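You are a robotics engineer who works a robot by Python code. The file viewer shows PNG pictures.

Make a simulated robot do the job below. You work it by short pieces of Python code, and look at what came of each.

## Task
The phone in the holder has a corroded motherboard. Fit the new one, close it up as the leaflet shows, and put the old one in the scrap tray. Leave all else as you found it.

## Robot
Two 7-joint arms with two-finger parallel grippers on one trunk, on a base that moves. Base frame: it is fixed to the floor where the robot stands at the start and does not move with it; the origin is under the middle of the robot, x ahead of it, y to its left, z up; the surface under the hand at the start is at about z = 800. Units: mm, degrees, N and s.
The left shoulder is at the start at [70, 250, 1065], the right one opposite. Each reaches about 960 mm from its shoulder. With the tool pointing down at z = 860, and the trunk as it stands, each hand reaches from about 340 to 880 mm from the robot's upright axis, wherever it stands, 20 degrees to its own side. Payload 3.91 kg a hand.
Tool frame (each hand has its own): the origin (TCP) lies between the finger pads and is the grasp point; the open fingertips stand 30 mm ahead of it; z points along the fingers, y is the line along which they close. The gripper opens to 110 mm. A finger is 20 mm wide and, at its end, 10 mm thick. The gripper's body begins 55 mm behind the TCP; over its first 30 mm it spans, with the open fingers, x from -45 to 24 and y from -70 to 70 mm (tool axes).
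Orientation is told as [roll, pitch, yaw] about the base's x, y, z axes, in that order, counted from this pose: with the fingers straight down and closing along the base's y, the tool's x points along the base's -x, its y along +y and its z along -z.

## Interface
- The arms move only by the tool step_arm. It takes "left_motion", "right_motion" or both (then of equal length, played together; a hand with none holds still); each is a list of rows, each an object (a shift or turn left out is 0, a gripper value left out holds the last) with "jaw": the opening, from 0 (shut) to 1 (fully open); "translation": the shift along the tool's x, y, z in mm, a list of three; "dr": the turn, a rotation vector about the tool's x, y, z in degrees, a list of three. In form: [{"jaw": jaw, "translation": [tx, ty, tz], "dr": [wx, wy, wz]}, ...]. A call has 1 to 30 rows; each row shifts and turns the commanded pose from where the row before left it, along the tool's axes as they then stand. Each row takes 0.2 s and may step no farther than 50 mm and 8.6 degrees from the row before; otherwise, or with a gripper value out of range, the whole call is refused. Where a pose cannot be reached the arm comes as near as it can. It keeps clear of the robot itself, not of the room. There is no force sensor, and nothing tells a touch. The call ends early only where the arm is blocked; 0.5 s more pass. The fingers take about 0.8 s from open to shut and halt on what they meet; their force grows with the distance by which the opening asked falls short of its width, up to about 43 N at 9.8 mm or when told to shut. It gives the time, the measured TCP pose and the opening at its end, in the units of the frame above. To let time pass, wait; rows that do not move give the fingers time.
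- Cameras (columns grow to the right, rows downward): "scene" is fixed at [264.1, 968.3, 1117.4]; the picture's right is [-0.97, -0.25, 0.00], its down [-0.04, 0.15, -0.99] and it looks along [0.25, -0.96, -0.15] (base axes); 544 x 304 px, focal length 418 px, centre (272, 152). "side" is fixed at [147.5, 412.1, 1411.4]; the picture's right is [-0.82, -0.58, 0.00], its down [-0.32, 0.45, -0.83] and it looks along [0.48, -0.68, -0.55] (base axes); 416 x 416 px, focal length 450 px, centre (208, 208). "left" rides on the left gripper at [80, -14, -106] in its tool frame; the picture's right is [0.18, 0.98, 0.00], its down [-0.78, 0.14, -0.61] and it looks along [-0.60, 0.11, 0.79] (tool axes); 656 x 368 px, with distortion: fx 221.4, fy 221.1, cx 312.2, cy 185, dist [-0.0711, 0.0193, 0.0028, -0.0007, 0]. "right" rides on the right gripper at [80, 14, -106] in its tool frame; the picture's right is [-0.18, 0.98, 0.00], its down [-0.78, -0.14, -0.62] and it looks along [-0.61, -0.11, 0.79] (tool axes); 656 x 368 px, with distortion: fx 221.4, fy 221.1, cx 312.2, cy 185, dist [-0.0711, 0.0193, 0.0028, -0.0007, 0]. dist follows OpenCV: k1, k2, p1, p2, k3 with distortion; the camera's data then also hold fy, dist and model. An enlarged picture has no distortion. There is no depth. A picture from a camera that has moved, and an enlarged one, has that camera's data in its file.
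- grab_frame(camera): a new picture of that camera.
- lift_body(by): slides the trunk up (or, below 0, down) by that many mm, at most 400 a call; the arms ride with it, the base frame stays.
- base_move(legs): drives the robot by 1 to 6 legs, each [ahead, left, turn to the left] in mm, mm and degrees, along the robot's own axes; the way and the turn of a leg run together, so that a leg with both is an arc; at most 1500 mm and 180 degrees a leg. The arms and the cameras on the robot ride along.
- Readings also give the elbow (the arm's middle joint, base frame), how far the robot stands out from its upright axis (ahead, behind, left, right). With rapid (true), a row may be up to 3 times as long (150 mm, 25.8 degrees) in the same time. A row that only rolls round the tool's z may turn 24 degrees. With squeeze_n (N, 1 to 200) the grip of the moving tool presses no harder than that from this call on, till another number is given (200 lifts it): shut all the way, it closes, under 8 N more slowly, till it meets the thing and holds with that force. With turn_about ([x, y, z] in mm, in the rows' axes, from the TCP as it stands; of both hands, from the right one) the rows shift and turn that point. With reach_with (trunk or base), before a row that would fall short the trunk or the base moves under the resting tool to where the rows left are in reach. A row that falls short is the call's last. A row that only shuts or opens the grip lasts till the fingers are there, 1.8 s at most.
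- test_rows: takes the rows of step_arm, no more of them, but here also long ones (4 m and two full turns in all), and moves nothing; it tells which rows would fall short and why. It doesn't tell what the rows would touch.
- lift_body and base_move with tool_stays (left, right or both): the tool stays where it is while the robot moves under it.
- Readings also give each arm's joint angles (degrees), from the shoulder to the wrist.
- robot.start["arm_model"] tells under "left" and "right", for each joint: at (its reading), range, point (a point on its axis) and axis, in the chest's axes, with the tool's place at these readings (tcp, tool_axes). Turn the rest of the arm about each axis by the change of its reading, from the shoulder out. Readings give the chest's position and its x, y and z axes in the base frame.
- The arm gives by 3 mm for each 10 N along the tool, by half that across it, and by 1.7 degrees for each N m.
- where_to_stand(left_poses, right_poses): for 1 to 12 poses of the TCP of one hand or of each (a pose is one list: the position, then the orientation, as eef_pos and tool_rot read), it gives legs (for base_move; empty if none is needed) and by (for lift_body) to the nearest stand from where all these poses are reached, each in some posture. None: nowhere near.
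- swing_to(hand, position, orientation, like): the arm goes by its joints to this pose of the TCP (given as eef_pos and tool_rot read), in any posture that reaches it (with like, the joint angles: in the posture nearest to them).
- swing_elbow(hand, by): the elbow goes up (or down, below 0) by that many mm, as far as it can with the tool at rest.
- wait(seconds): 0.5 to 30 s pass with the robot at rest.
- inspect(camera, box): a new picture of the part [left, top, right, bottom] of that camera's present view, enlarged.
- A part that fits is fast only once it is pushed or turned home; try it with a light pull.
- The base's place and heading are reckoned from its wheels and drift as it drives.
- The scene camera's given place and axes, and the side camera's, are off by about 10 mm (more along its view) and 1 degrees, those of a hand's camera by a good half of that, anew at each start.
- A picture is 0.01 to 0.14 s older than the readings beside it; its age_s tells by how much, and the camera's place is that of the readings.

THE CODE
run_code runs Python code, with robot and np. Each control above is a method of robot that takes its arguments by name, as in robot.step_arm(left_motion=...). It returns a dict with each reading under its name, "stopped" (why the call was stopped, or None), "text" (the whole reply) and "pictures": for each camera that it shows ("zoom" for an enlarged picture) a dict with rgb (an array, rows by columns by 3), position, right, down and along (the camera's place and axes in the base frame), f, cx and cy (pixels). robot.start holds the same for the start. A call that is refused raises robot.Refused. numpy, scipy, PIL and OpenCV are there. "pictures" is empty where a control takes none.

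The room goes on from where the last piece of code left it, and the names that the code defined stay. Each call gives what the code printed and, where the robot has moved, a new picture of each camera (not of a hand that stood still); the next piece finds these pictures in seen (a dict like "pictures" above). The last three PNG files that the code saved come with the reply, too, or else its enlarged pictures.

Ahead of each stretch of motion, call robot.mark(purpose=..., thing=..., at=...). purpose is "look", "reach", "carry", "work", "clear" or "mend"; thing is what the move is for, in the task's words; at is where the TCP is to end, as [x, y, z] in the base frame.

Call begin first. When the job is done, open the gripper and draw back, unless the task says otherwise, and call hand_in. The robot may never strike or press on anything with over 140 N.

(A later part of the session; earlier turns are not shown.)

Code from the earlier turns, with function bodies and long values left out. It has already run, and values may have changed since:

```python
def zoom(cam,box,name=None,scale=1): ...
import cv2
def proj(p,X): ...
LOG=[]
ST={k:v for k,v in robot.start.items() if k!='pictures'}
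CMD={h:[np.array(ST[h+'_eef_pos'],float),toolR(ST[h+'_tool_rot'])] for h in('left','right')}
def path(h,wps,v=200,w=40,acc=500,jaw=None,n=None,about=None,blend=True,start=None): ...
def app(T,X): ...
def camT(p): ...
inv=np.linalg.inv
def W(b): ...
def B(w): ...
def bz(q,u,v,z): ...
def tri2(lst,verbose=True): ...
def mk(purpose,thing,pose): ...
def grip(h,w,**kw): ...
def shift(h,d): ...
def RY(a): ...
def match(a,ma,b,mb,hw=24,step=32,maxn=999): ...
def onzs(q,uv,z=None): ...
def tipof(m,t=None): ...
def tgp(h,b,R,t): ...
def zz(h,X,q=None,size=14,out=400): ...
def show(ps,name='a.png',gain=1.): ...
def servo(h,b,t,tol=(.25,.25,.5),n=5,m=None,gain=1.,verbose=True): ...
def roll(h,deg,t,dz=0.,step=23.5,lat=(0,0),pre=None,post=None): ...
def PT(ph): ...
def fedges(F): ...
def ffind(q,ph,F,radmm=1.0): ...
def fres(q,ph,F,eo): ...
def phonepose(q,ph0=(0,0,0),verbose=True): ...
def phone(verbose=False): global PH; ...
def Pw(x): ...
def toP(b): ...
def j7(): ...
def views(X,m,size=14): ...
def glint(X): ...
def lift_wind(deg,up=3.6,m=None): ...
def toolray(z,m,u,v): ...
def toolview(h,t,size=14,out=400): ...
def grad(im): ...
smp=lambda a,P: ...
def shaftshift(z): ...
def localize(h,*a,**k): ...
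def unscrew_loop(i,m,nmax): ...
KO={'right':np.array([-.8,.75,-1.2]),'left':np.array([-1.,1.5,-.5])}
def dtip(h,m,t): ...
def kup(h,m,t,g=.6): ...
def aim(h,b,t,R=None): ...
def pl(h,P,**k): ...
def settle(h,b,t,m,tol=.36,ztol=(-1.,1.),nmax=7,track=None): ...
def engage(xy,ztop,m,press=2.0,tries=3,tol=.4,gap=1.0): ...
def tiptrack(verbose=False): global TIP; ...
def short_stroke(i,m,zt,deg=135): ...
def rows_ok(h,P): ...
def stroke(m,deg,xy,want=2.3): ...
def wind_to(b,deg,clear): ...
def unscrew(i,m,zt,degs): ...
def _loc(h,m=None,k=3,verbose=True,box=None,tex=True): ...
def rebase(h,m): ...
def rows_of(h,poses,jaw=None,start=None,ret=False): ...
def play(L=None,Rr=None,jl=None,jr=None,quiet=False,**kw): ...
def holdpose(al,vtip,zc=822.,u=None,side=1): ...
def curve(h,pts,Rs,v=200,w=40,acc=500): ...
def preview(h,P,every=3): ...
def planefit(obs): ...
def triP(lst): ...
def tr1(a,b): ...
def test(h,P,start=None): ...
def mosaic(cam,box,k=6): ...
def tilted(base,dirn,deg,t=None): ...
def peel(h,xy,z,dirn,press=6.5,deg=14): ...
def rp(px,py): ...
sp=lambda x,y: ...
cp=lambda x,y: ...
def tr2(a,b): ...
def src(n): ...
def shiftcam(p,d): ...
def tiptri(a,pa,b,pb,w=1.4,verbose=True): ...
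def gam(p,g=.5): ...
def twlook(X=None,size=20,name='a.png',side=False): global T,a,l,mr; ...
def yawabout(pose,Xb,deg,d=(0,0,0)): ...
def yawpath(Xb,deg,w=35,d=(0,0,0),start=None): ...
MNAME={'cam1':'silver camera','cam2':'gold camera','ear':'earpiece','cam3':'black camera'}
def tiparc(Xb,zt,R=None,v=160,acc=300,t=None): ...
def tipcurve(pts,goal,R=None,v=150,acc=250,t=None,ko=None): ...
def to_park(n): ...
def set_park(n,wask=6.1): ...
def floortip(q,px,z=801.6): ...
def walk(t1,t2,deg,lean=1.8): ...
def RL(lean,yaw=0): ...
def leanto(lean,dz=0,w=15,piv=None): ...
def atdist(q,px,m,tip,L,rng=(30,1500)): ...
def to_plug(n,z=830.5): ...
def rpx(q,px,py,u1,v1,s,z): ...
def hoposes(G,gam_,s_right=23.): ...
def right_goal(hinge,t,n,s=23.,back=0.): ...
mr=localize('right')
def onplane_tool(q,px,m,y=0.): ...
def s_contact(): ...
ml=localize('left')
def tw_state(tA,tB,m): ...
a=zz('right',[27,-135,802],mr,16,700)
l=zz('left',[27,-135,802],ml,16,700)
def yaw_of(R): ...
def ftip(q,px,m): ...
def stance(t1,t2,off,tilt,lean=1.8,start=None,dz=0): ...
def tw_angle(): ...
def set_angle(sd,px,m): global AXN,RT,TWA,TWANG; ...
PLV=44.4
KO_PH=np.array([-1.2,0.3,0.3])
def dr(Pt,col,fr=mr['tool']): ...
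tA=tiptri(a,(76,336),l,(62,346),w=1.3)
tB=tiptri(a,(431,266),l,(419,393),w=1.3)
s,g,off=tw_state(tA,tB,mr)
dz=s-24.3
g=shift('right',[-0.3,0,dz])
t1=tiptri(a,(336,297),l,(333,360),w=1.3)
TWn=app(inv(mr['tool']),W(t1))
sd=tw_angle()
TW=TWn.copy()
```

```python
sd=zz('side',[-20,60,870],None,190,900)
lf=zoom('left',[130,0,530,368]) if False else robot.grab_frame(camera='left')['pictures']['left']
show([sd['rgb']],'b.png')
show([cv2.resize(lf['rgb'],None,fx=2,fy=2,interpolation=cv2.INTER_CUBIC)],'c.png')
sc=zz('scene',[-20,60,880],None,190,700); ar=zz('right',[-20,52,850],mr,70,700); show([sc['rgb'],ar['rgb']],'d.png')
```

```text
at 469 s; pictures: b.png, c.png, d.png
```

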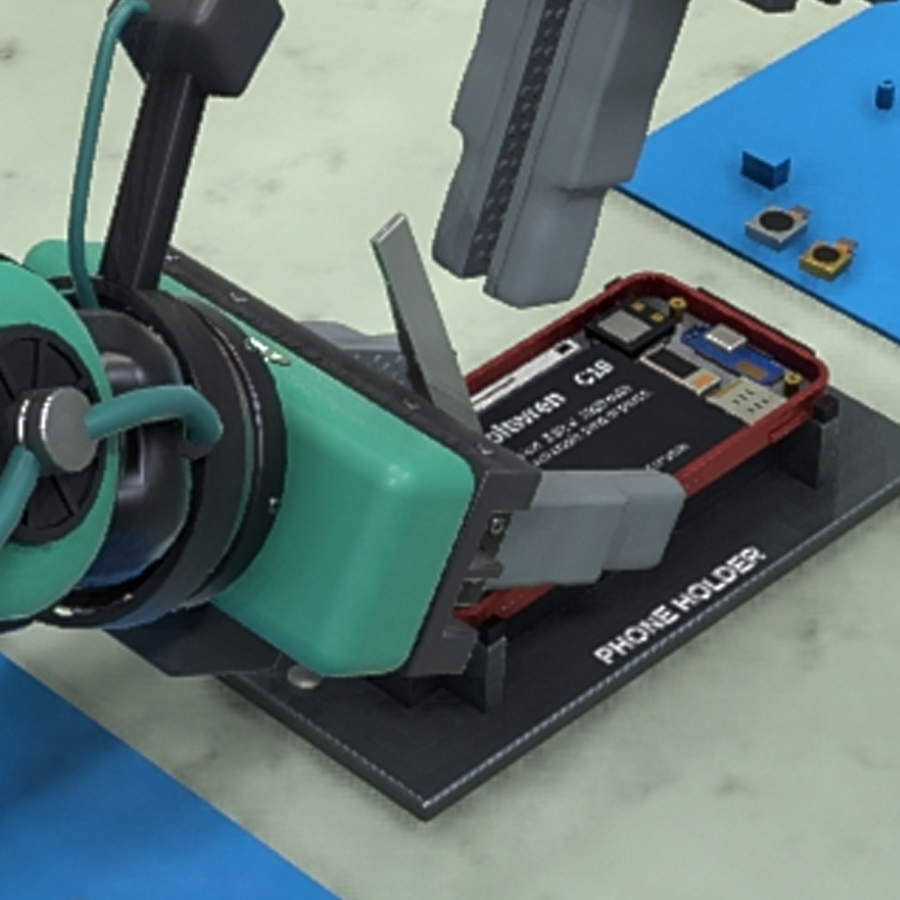

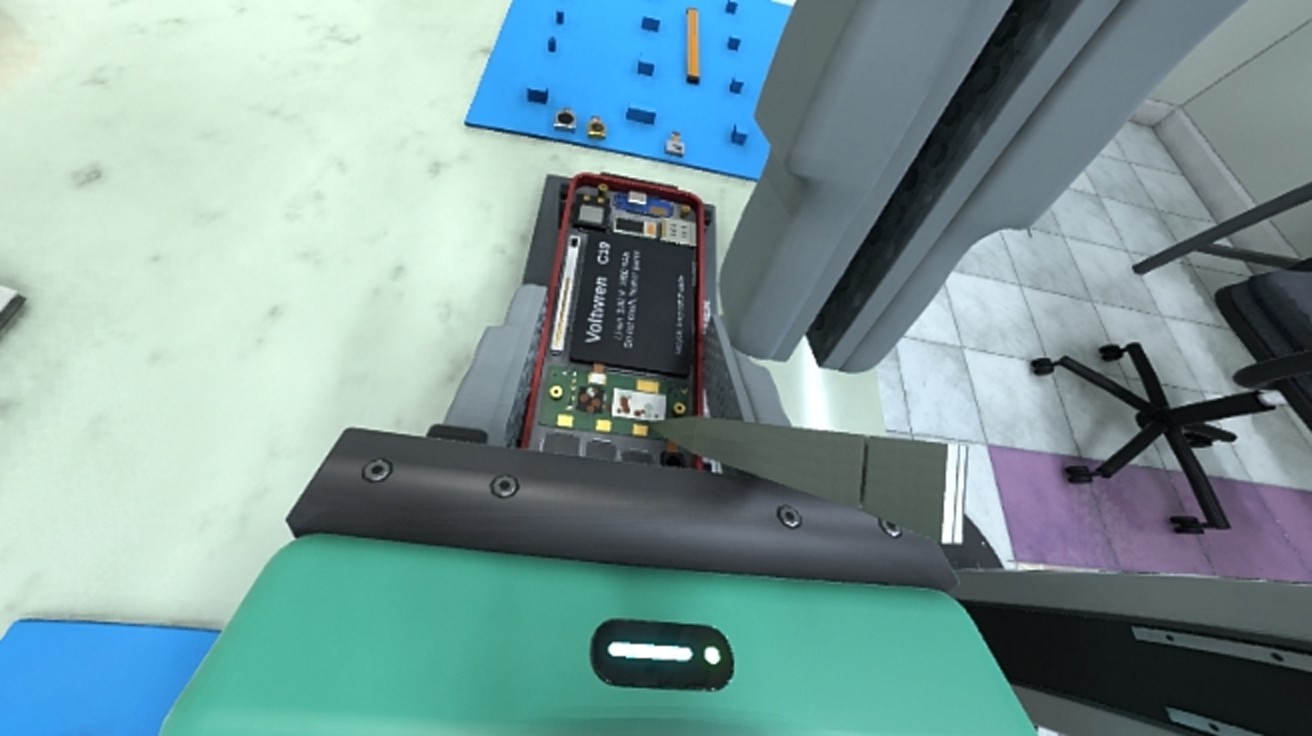

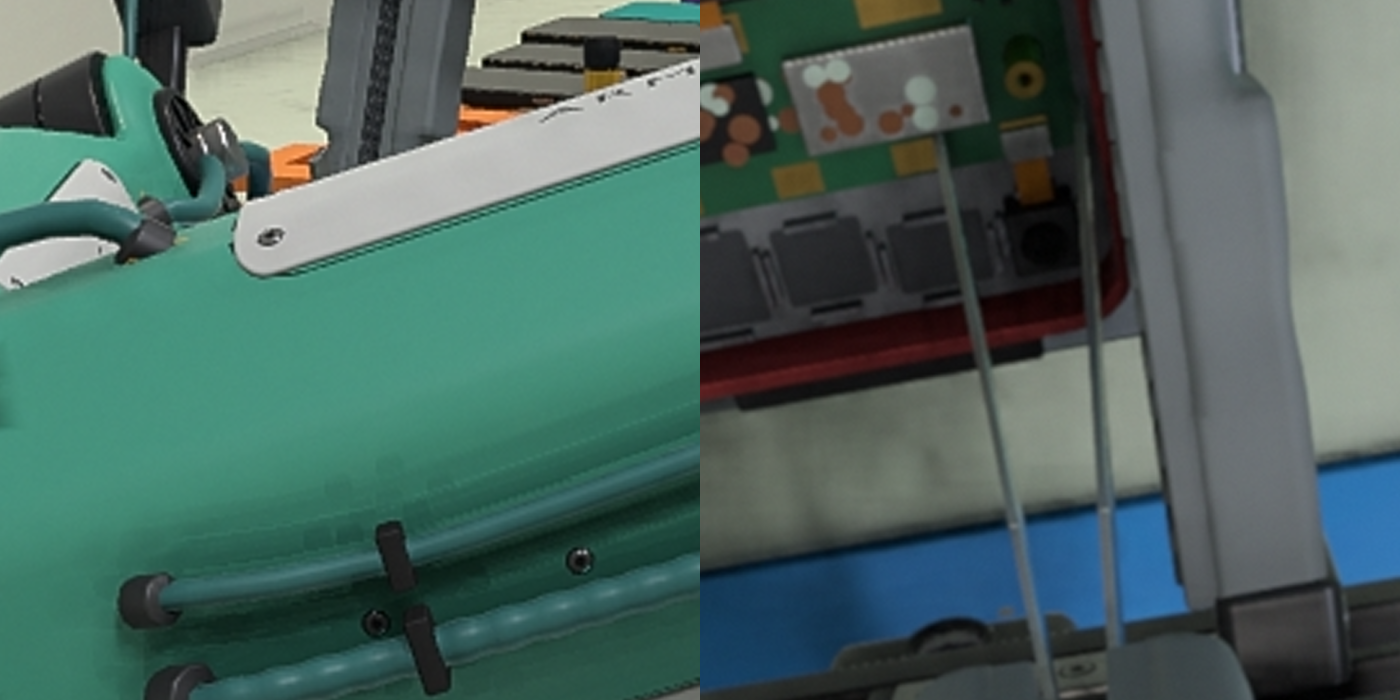

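```python
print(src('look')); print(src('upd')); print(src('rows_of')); print(type(LOG),len(LOG),LOG[-1] if not isinstance(LOG[-1],dict) else {k:(v if k!='pictures' and k!='text' else '..') for k,v in LOG[-1].items()})
hl=zz('left',[-20,82,934],ml,24,640); hs=zz('side',[-20,82,930],None,40,640)
show([gam(hl,.7),gam(hs,.8)],'b.png')
```

```text
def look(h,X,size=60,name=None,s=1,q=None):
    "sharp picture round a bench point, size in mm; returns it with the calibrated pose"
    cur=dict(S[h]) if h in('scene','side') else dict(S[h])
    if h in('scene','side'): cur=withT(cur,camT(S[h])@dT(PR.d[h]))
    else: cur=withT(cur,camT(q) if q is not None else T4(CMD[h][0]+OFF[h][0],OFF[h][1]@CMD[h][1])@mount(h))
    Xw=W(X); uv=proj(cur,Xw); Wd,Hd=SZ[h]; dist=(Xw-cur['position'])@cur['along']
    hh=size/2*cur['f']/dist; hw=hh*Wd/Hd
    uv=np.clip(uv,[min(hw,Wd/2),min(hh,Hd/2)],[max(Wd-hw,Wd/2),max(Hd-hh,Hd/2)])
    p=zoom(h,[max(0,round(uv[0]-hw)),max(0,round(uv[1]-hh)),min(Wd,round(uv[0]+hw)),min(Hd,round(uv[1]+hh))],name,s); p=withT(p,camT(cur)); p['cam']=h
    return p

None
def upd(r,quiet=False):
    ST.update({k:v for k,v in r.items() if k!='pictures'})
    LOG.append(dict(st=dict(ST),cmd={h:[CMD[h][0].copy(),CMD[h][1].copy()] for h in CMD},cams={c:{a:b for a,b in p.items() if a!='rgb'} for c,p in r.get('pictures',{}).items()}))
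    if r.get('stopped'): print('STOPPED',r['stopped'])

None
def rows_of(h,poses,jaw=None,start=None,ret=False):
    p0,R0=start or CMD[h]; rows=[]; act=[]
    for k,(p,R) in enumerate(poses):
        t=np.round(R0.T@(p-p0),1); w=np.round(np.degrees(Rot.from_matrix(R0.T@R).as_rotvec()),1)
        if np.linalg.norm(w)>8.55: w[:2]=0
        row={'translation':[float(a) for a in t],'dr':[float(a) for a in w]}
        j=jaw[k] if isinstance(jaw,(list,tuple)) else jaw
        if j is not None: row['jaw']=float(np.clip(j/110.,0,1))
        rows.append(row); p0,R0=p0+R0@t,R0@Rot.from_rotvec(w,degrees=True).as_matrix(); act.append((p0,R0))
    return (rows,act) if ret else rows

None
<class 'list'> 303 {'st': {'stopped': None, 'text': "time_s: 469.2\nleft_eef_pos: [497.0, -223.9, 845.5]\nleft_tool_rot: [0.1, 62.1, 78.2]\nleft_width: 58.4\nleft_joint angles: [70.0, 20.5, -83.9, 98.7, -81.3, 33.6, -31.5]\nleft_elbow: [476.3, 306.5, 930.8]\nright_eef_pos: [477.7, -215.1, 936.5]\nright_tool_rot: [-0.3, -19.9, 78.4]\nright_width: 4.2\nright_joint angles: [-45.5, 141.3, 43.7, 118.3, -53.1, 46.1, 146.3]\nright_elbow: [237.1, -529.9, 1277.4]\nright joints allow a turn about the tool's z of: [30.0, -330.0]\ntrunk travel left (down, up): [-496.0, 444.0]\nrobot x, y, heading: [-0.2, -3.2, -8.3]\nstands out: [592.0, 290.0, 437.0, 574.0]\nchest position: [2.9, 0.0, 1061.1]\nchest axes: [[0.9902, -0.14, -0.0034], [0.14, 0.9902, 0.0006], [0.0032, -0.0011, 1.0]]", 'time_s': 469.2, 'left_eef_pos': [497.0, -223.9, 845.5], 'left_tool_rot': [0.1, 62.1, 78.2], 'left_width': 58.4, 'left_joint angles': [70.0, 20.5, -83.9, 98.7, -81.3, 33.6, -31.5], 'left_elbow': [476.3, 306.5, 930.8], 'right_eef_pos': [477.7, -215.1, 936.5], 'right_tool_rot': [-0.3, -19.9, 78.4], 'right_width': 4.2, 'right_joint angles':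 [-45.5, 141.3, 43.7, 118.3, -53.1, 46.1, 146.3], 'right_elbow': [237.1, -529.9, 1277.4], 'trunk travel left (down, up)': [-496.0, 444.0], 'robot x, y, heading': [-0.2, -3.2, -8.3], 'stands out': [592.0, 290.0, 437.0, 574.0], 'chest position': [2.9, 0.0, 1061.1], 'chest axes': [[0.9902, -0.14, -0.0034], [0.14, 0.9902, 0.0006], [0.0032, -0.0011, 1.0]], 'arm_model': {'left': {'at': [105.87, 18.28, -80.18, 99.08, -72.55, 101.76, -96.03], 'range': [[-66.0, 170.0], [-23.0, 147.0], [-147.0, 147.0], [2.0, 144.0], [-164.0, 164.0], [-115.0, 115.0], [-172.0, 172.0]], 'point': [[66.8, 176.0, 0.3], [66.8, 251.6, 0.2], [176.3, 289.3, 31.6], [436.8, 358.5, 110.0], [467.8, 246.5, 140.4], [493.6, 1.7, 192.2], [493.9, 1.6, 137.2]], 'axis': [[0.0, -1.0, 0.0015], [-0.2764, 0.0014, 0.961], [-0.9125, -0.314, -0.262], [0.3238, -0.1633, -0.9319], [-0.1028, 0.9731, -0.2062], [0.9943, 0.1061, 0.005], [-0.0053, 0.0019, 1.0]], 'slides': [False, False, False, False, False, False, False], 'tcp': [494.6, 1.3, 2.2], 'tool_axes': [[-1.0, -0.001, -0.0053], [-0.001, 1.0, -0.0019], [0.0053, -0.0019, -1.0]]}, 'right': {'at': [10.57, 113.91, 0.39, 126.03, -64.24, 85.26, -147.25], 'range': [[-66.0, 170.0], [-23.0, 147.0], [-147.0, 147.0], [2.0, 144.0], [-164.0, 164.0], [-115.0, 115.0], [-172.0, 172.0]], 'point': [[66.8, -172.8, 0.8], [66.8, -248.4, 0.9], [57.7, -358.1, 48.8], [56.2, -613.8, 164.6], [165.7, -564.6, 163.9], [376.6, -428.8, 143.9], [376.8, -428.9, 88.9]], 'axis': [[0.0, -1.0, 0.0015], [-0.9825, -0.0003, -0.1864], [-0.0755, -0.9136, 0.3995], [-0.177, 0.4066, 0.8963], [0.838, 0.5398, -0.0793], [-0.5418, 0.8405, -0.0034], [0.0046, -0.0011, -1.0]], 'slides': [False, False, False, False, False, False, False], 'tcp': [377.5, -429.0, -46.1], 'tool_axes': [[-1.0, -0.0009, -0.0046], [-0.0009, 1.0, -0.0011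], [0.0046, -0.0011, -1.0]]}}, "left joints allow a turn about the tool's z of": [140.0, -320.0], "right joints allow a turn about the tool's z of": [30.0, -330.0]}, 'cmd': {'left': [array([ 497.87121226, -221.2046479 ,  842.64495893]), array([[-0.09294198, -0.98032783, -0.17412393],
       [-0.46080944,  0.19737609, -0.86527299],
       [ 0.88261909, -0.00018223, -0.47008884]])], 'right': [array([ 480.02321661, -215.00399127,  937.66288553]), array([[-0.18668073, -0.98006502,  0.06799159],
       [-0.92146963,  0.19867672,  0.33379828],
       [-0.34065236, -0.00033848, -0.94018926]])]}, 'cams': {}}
at 469 s; pictures: b.png
```

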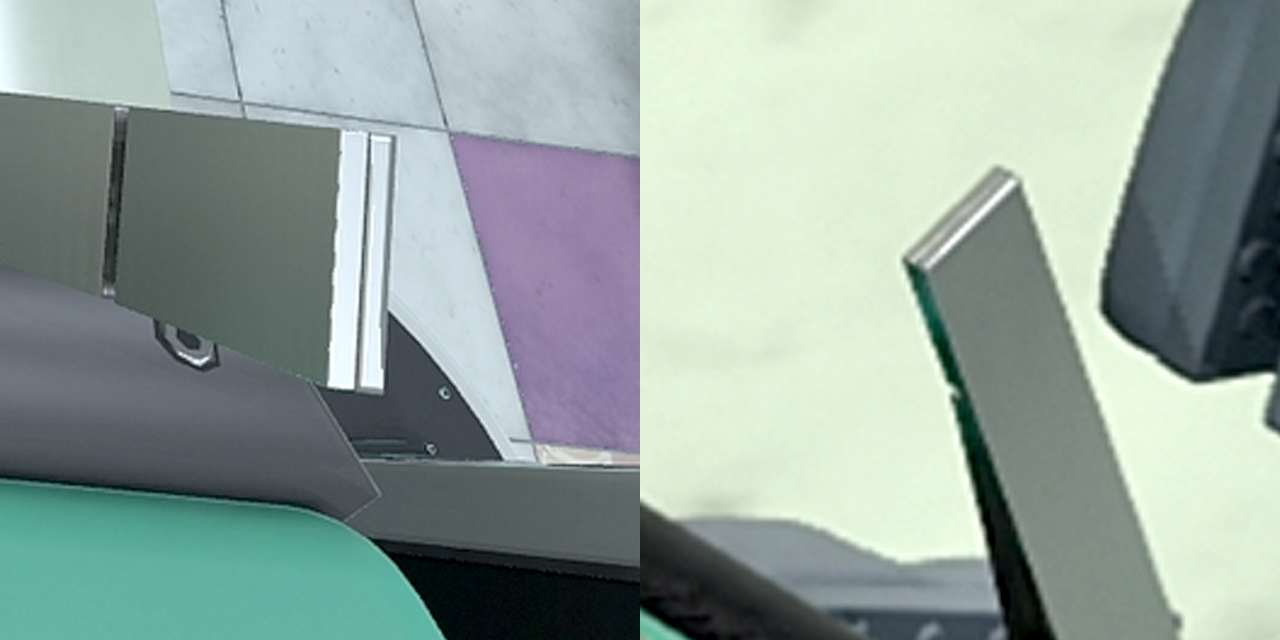

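```python
h1=B(tri2([(hl,368,134),(hs,370,171)])); h2=B(tri2([(hl,357,390),(hs,277,264)])); HEEL=(h1+h2)/2; print(HEEL,np.linalg.norm(h1-h2))
a=zz('right',[-18.5,43,826],mr,24,640); l=zz('left',[-12,43,826],ml,12,640); show([gam(a,.7),gam(l,.8)],'a.png')
print([ (round(e['st']['time_s']),e['st']['right_width']) for e in LOG if 1.9<e['st']['right_width']<12])
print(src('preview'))
for n in ['BODY','HAND','BOXES','boxes','gap','clear']:
    print(n, n in globals())
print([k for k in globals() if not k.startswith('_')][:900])
```

```text
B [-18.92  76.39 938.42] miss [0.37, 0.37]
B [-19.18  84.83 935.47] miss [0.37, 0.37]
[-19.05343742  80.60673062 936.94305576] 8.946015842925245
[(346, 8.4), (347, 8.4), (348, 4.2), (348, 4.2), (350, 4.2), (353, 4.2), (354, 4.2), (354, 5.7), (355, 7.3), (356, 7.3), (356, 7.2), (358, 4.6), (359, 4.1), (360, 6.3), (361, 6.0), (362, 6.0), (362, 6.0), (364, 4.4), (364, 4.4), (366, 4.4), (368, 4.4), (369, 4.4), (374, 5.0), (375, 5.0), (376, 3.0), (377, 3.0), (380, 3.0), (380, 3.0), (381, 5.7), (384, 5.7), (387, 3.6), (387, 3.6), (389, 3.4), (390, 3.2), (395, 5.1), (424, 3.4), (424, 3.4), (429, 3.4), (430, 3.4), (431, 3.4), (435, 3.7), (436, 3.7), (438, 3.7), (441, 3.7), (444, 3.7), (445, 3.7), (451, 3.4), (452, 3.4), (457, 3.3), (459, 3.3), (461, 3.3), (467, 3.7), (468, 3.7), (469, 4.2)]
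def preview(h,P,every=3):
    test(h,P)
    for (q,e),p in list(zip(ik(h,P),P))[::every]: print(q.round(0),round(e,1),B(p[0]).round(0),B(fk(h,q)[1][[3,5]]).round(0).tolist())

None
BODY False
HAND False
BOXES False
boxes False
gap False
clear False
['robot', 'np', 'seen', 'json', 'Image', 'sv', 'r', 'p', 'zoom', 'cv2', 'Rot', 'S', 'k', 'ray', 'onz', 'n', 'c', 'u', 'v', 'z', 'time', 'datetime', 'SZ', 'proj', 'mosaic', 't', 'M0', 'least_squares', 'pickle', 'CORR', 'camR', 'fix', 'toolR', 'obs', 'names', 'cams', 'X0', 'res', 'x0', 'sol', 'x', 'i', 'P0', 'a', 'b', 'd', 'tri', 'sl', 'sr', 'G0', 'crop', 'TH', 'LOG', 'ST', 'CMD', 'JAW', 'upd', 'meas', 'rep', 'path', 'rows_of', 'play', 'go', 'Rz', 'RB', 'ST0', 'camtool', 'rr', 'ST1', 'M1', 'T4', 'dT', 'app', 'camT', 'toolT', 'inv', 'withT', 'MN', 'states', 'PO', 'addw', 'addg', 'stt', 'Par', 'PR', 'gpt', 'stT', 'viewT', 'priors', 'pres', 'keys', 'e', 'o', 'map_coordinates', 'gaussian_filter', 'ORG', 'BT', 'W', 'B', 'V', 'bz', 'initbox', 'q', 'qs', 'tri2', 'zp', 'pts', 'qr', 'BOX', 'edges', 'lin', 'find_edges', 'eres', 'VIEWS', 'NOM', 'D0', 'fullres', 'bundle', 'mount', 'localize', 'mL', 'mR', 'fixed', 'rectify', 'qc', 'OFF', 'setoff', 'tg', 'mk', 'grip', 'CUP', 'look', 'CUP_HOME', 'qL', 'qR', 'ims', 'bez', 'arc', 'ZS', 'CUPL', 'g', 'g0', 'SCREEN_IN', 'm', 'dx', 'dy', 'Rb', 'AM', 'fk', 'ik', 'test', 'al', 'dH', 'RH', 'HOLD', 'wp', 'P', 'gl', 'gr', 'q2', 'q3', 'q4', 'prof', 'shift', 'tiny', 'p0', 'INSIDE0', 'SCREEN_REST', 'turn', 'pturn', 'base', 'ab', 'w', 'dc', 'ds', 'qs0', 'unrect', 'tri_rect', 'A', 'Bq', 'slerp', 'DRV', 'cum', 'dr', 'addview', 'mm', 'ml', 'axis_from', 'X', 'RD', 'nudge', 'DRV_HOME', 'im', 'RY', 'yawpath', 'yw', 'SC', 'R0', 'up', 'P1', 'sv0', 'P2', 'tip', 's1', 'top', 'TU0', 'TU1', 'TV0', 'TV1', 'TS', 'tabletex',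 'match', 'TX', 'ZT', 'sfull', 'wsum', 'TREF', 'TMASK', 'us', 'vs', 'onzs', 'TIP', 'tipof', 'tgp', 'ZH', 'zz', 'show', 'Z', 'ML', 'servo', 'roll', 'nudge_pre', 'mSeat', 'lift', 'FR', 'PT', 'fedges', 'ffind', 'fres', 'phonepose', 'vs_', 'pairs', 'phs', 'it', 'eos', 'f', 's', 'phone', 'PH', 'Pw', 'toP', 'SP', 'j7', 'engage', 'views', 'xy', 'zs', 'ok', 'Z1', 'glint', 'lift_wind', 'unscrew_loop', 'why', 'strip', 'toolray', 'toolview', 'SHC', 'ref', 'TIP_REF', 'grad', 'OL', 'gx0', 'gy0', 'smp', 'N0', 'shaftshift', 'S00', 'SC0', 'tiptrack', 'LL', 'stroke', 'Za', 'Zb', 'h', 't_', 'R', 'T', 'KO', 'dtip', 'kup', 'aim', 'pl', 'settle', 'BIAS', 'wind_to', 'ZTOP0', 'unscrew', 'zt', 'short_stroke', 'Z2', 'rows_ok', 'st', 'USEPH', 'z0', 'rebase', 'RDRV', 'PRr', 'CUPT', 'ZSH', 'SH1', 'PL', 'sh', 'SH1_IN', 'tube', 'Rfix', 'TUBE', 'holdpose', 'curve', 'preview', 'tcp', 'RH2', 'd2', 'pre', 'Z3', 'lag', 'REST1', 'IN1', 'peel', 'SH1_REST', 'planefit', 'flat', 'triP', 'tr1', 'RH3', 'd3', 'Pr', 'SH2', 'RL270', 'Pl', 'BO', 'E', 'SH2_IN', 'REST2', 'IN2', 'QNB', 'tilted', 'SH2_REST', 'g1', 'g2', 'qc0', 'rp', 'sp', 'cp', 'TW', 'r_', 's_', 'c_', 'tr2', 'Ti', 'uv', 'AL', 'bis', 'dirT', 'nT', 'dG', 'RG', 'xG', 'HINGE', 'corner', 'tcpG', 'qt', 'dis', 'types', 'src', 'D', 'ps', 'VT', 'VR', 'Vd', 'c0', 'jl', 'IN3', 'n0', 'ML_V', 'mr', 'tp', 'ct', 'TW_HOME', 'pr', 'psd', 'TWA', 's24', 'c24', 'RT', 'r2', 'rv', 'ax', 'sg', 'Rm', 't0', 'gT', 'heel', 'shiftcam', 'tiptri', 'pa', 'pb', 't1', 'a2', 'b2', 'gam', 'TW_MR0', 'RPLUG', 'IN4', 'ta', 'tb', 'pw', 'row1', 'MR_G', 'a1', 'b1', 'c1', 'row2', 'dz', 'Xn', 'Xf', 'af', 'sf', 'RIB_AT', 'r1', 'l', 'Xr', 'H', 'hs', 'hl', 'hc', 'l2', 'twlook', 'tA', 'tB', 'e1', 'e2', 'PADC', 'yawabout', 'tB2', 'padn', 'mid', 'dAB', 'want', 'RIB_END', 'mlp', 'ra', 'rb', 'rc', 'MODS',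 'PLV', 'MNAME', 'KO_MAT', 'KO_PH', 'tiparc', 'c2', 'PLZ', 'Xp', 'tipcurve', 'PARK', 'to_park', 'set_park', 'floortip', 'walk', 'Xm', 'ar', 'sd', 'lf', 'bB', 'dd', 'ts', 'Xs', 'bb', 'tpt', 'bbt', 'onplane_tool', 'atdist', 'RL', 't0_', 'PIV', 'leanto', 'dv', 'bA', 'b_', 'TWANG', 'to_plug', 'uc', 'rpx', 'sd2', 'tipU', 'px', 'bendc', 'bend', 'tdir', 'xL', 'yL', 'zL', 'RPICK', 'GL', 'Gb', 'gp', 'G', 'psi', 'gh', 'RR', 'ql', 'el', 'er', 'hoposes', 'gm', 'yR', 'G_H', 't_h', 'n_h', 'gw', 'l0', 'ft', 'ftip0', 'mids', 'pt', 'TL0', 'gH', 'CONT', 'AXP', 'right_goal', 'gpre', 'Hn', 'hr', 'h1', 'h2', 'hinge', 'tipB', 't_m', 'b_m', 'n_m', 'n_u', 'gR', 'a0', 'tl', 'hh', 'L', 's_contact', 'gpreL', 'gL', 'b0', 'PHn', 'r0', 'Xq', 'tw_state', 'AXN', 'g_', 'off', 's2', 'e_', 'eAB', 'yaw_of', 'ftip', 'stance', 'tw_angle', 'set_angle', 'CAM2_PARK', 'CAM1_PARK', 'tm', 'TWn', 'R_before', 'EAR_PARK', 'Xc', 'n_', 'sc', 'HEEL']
at 469 s; pictures: a.png
```

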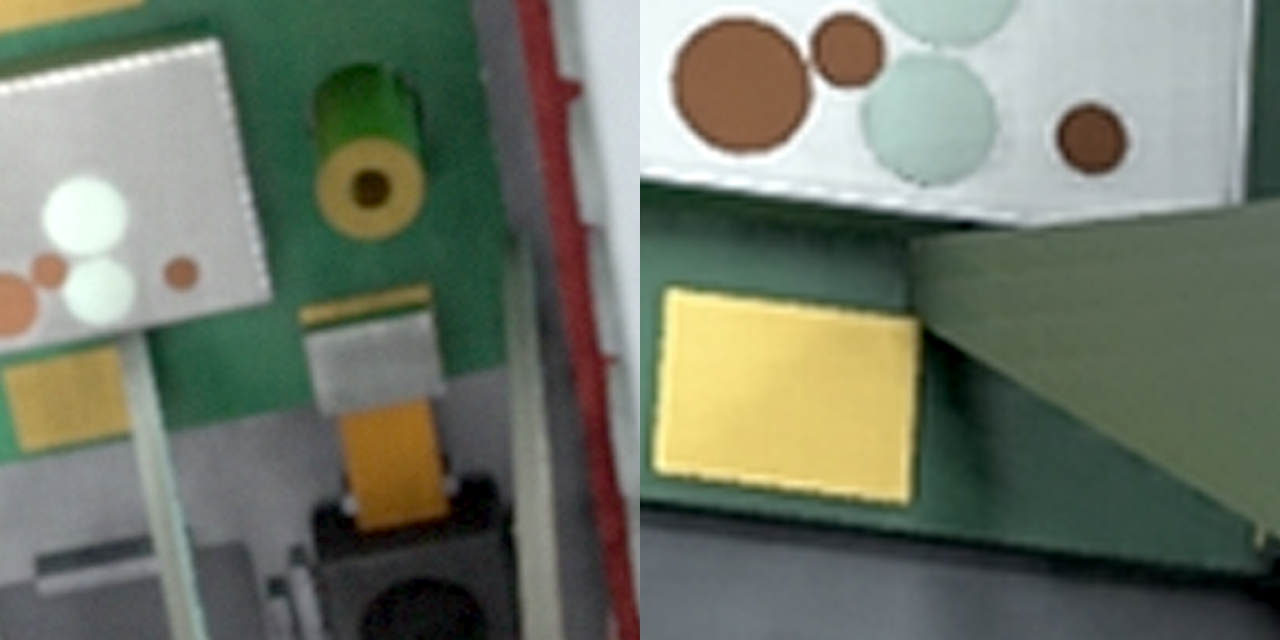

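```python
cpos=B(camT(ml)[:3,3]); print(cpos, B(ml['tool'][:3,3]), B(mr['tool'][:3,3]))
s1=zz('side',cpos+[0,-15,10],None,170,720); s2=zz('scene',cpos+[0,-15,10],None,170,720)
def drb(q,im,pts,col):
    z_=np.array([proj(q,W(np.array(p,float))) for p in pts]); cv2.polylines(im,[np.round(z_*16).astype(np.int32)],False,col,1,cv2.LINE_AA,4)
ims=[]
for q in (s1,s2):
    im=q['rgb'].copy(); c=proj(q,W(cpos)); cv2.circle(im,(int(c[0]),int(c[1])),4,(255,0,0),-1)
    for zt in (-55,-85):
        drb(q,im,[B(app(mr['tool'],np.array([x,y,zt],float))) for x,y in [(-45,-70),(-45,70),(24,70),(24,-70),(-45,-70)]],(255,255,0))
    ims.append(im)
show(ims,'b.png')
```

```text
[ 16.88398759  88.41588379 972.16651365] [  0.14884604  33.28748031 845.18631036] [-20.42999076  35.70561537 936.62289286]
at 469 s; pictures: b.png
```

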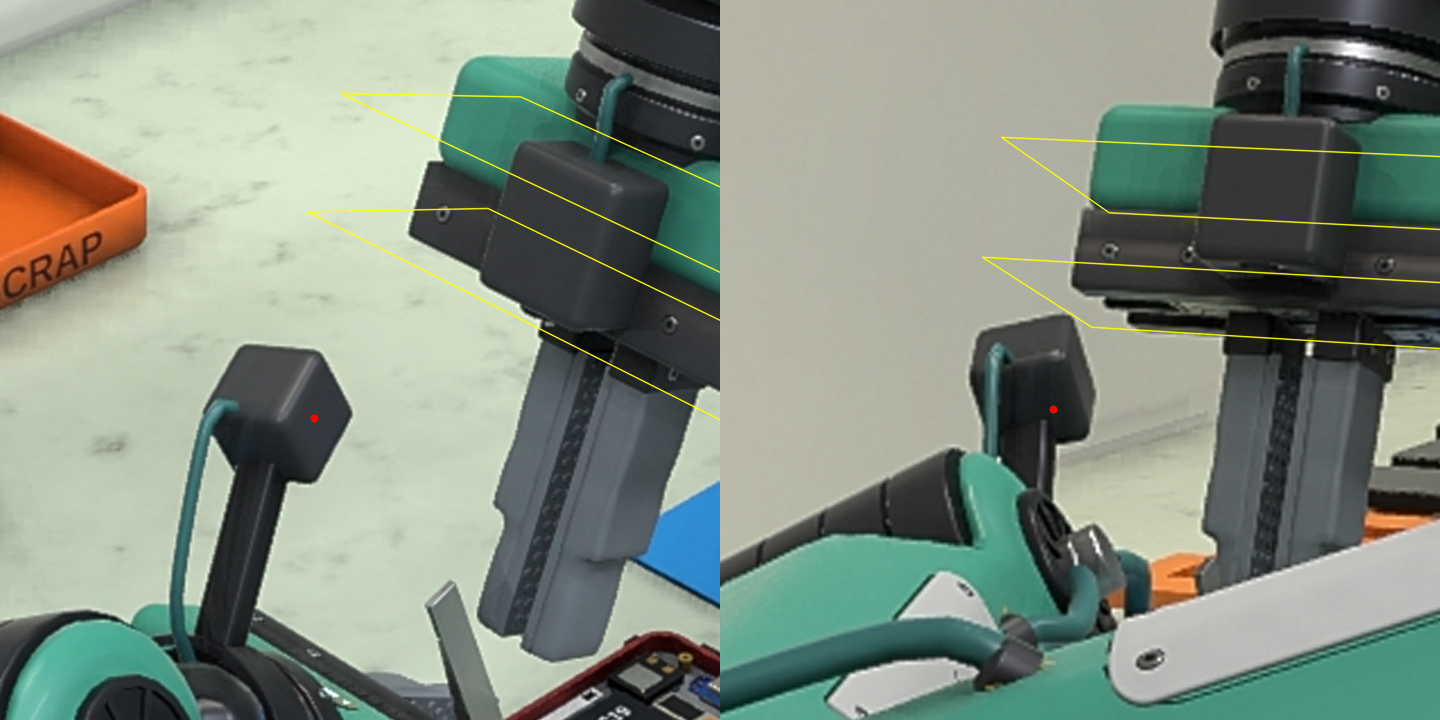

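```python
TIPM=np.array([-18.9,42.7,825.6]); dT_=(HEEL-TIPM)/np.linalg.norm(HEEL-TIPM); LEAN=np.degrees(np.arctan2(dT_[1],dT_[2])); print(LEAN,np.linalg.norm(HEEL-TIPM))
Cc=HEEL-36.5*dT_; print(Cc)
AXN=np.array([0,0,30.]); kup('right',mr,AXN,1.); print(KO)
g=aim('right',Cc+[-.2,0,0],AXN,RL(14))
P=[tuple(CMD['right'])]*3+path('right',[g],v=40,acc=150)
mk('mend','tweezers',g)
if test('right',P):
    play(Rr=P,jr=14,quiet=True)
    mr=localize('right',verbose=False); print(B(app(mr['tool'],AXN)),ST['right_width'])
    sd=zz('side',Cc+[0,0,25],None,130,700); hl=zz('left',Cc+[0,3,10],ml,50,700); show([sd['rgb'],gam(hl,.7)],'b.png')
```

```text
18.80113561139599 117.61896035408171
[-19.00582209  68.84335792 902.39062031]
{'right': array([-0.71305693,  0.22683373, -1.07692815]), 'left': array([ 1.14961525,  0.49807413, -0.68439474])}
every row is in reach
[-18.55866416  68.83979377 904.02230024] 14.1
at 471 s; pictures: scene, right, side, b.png
```

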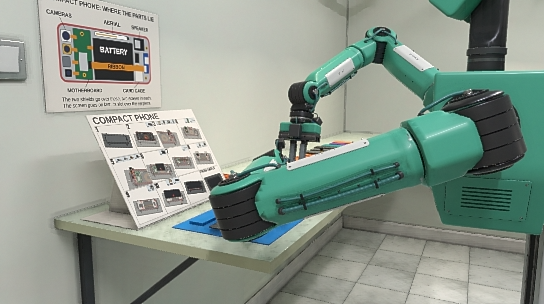

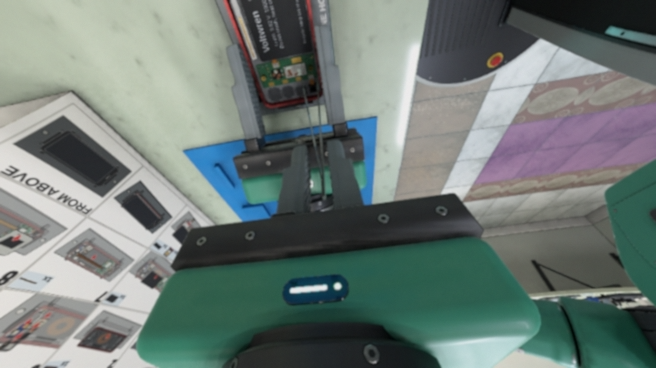

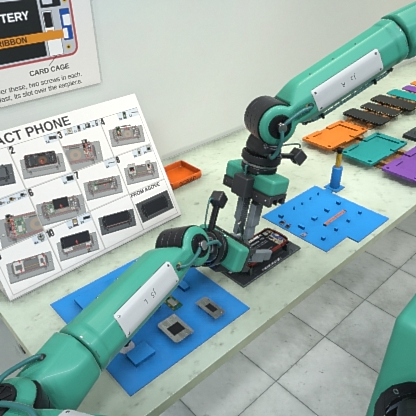

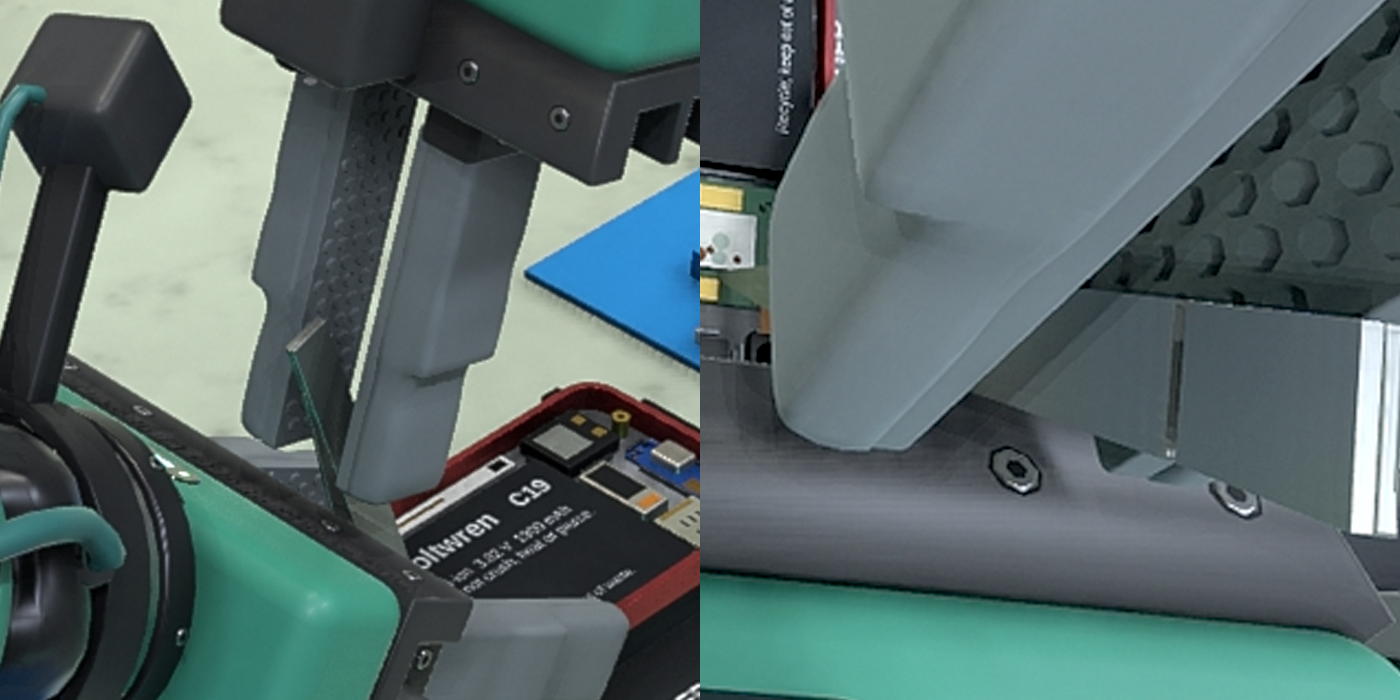

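```python
mk('mend','tweezers',CMD['right'])
play(Rr=[tuple(CMD['right'])]*2,jr=[6.7,3.5],quiet=True,squeeze_n=4)
mr=localize('right',verbose=False); print(B(app(mr['tool'],AXN)),ST['right_width'])
a=zz('right',[-19,43.5,826],mr,18,640); l=zz('left',[-19,43.5,826],ml,18,640); show([gam(a,.7),gam(l,.8)],'a.png')
sd=zz('side',Cc+[0,0,15],None,70,600); show([sd['rgb']],'b.png')
```

```text
[-17.8516439   69.00474264 903.87479181] 3.4
at 473 s; pictures: scene, right, side, a.png, b.png
```

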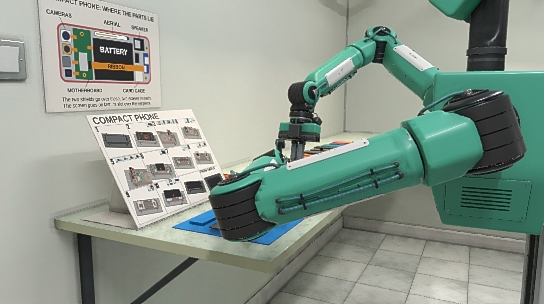

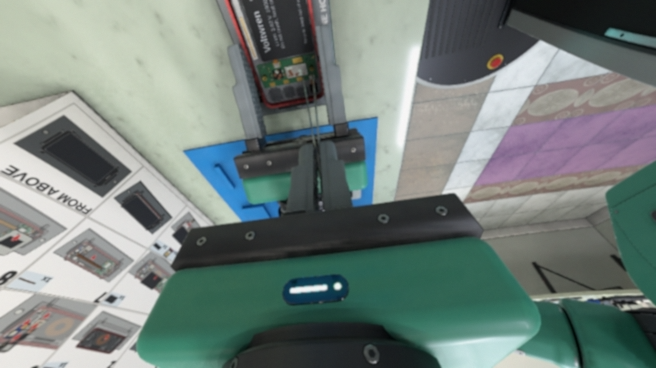

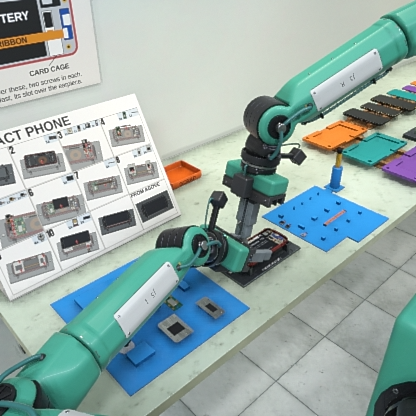

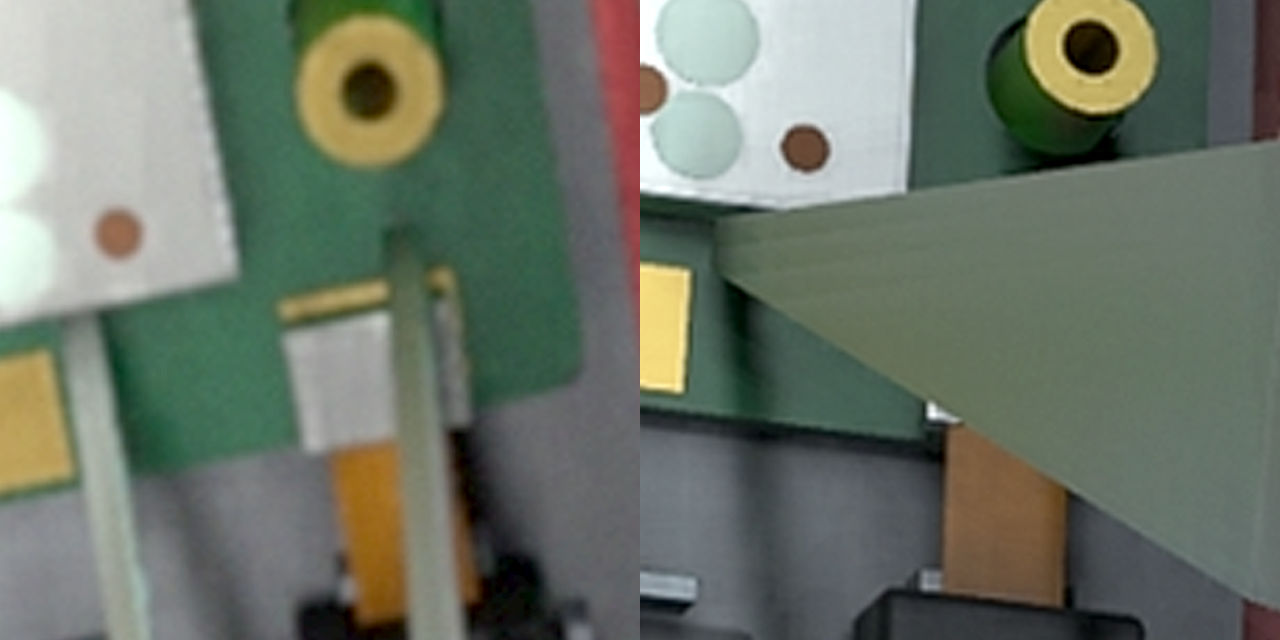

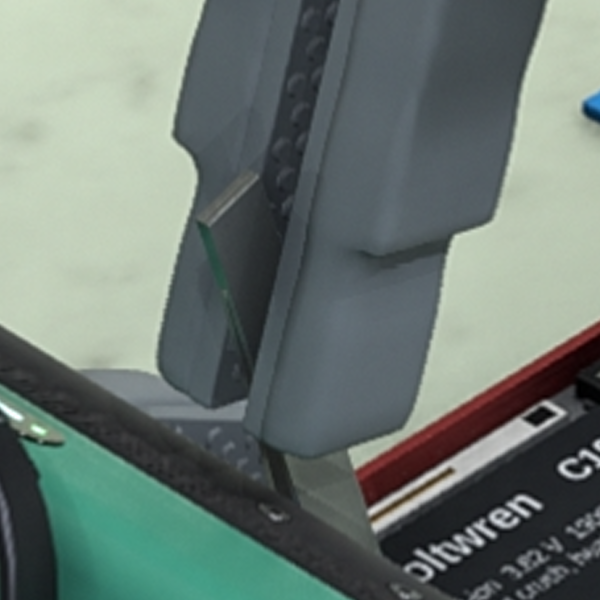

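```python
mk('mend','tweezers',CMD['right'])
grip('right',0,squeeze_n=4); grip('right',0,squeeze_n=35)
mr=localize('right',verbose=False); print(B(app(mr['tool'],AXN)),ST['right_width'])
a=zz('right',[-19,43.5,826],mr,18,640); l=zz('left',[-19,43.5,826],ml,18,640); show([gam(a,.7),gam(l,.8)],'a.png')
hl=zz('left',HEEL,ml,24,640); hs=zz('side',HEEL+[0,0,-5],None,40,640); show([gam(hl,.7),gam(hs,.8)],'b.png')
```

```text
right t 473.1 pos [ 485.1 -189.4  932.9] rot [-0.3, -13.6, 78.5] w 3.4 err [-1.1  0.5  0.3] [-0.46 -0.18 -0.11] q [-48.2, 146.9, 47.9, 116.2, -57.2, 50.5, 153.7]
right t 473.7 pos [ 484.8 -189.1  933.1] rot [-0.3, -13.7, 78.5] w 1.1 err [-1.4  0.8  0.5] [-0.36 -0.2  -0.11] q [-48.2, 146.9, 47.9, 116.3, -57.2, 50.4, 153.7]
[-18.29394177  69.2528983  904.08156571] 1.1
at 474 s; pictures: scene, side, a.png, b.png
```

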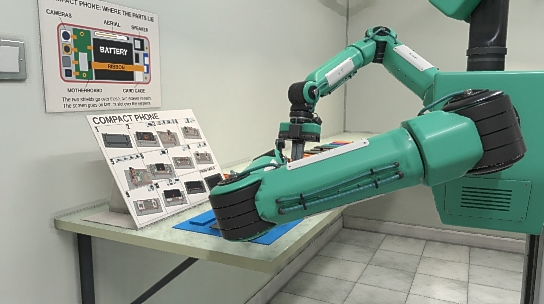

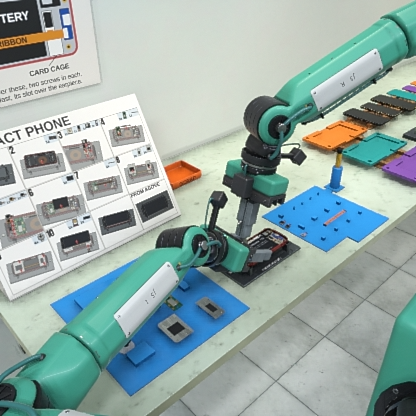

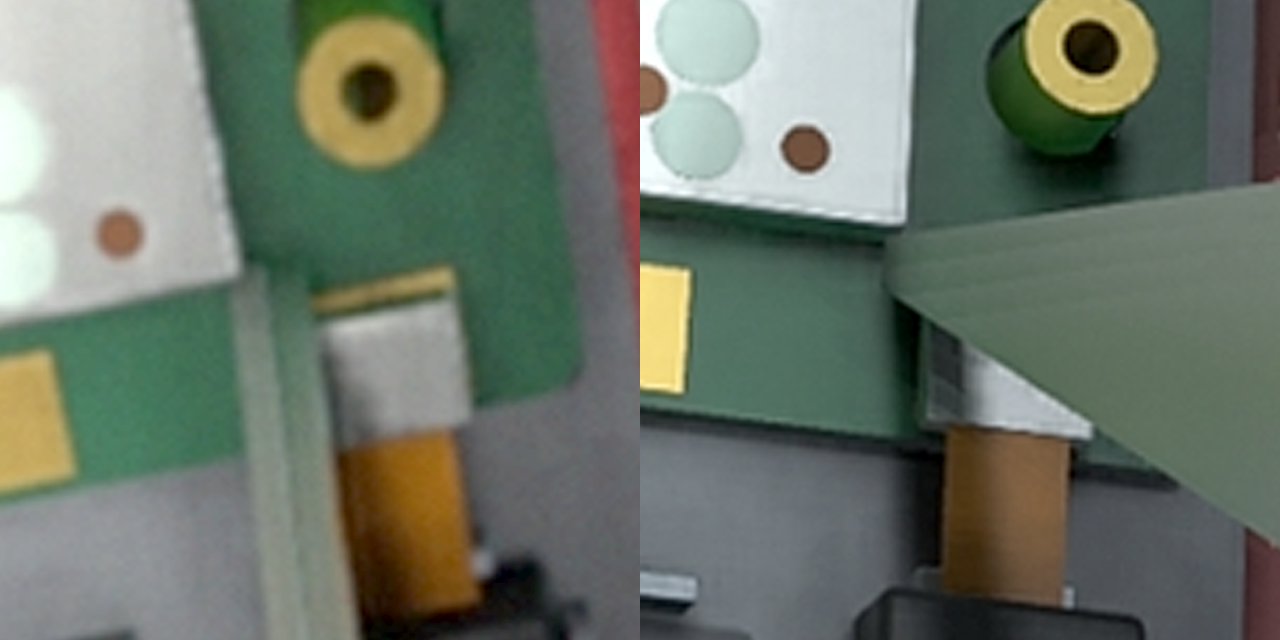

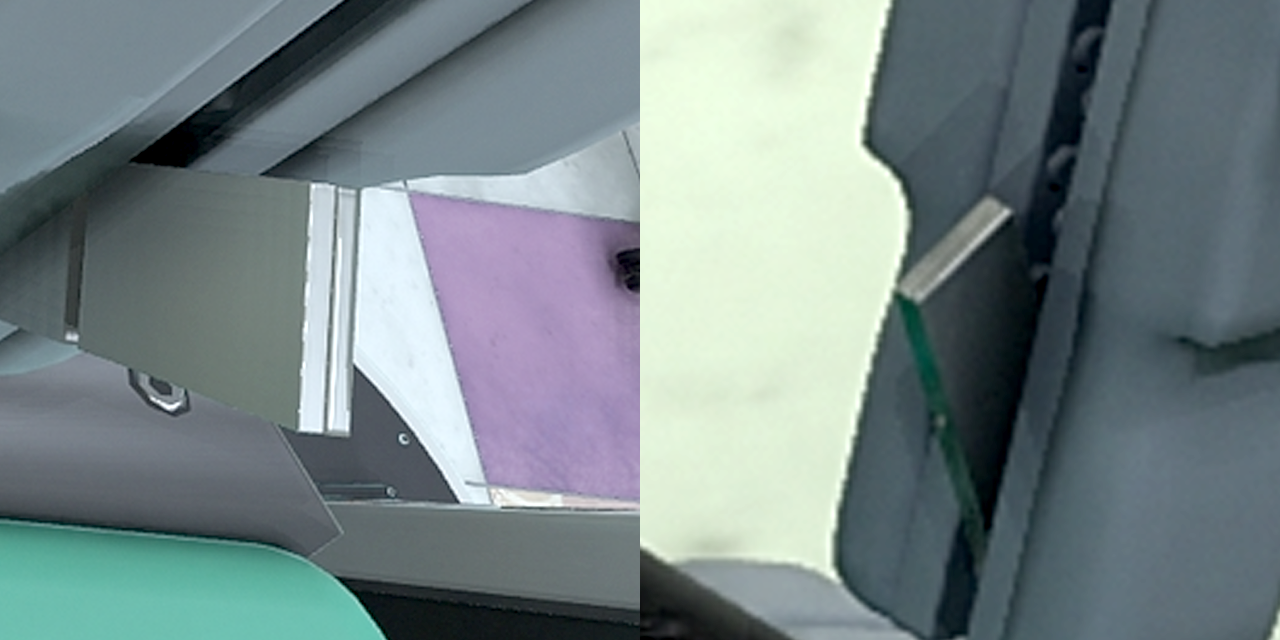

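```python
h1=B(tri2([(hl,336,187),(hs,362,205)])); h2=B(tri2([(hl,325,433),(hs,266,299)])); HEEL=(h1+h2)/2
tm=bz(a,271,266,825.7)+[0,.65,0]; print(tm,np.linalg.norm(HEEL-tm))
TW=app(inv(mr['tool']),W(tm)); hh=app(inv(mr['tool']),W(HEEL)); print(TW,hh); TW[1]=0
d=TW-hh; TWANG=np.degrees(np.arctan2(d[0],d[2])); TWA=np.array([np.sin(np.radians(TWANG)),0,np.cos(np.radians(TWANG))]); s,x=s_contact(); AXN=np.array([x,0,30.]); RT=RL(TWANG)
print(TWANG,s,x)
kup('right',mr,TW,1.); print(KO)
s1=shift('right',[0,0.5,4.5]); KO['right']=KO_PH.copy(); g=aim('right',[-20.4,44.6,830.3],TW,RT)
P=path('right',[s1,g],v=30,w=22,acc=150,about=TW)
print([B(p+R@TW).round(1).tolist() for p,R in P])
mk('mend',MNAME['cam3'],g)
if test('right',P):
    pl('right',P); twlook([-20.4,PLV,828.5],18)
```

```text
B [-18.72  76.37 938.84] miss [0.41, 0.41]
B [-18.91  84.91 935.86] miss [0.48, 0.48]
[-17.9075885   42.55770841 825.72125262] 117.9493120516529
[44.47687185 -0.11340546 99.82059947] [-18.93789771   0.40081824   0.37039691]
32.52376356483276 25.530150961258713 -0.04447765334134601
{'right': array([0.46552382, 0.17633208, 0.75157888]), 'left': array([ 1.14961525,  0.49807413, -0.68439474])}
[[-18.5, 42.7, 827.9], [-18.6, 43.1, 829.6], [-18.8, 43.5, 829.7], [-18.9, 43.8, 829.8], [-19.1, 44.1, 829.9], [-19.2, 44.3, 830.0]]
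every row is in reach
T [-20.17  43.36 828.88] w 1.1 t 475.3
at 475 s; pictures: scene, right, side, a.png
```

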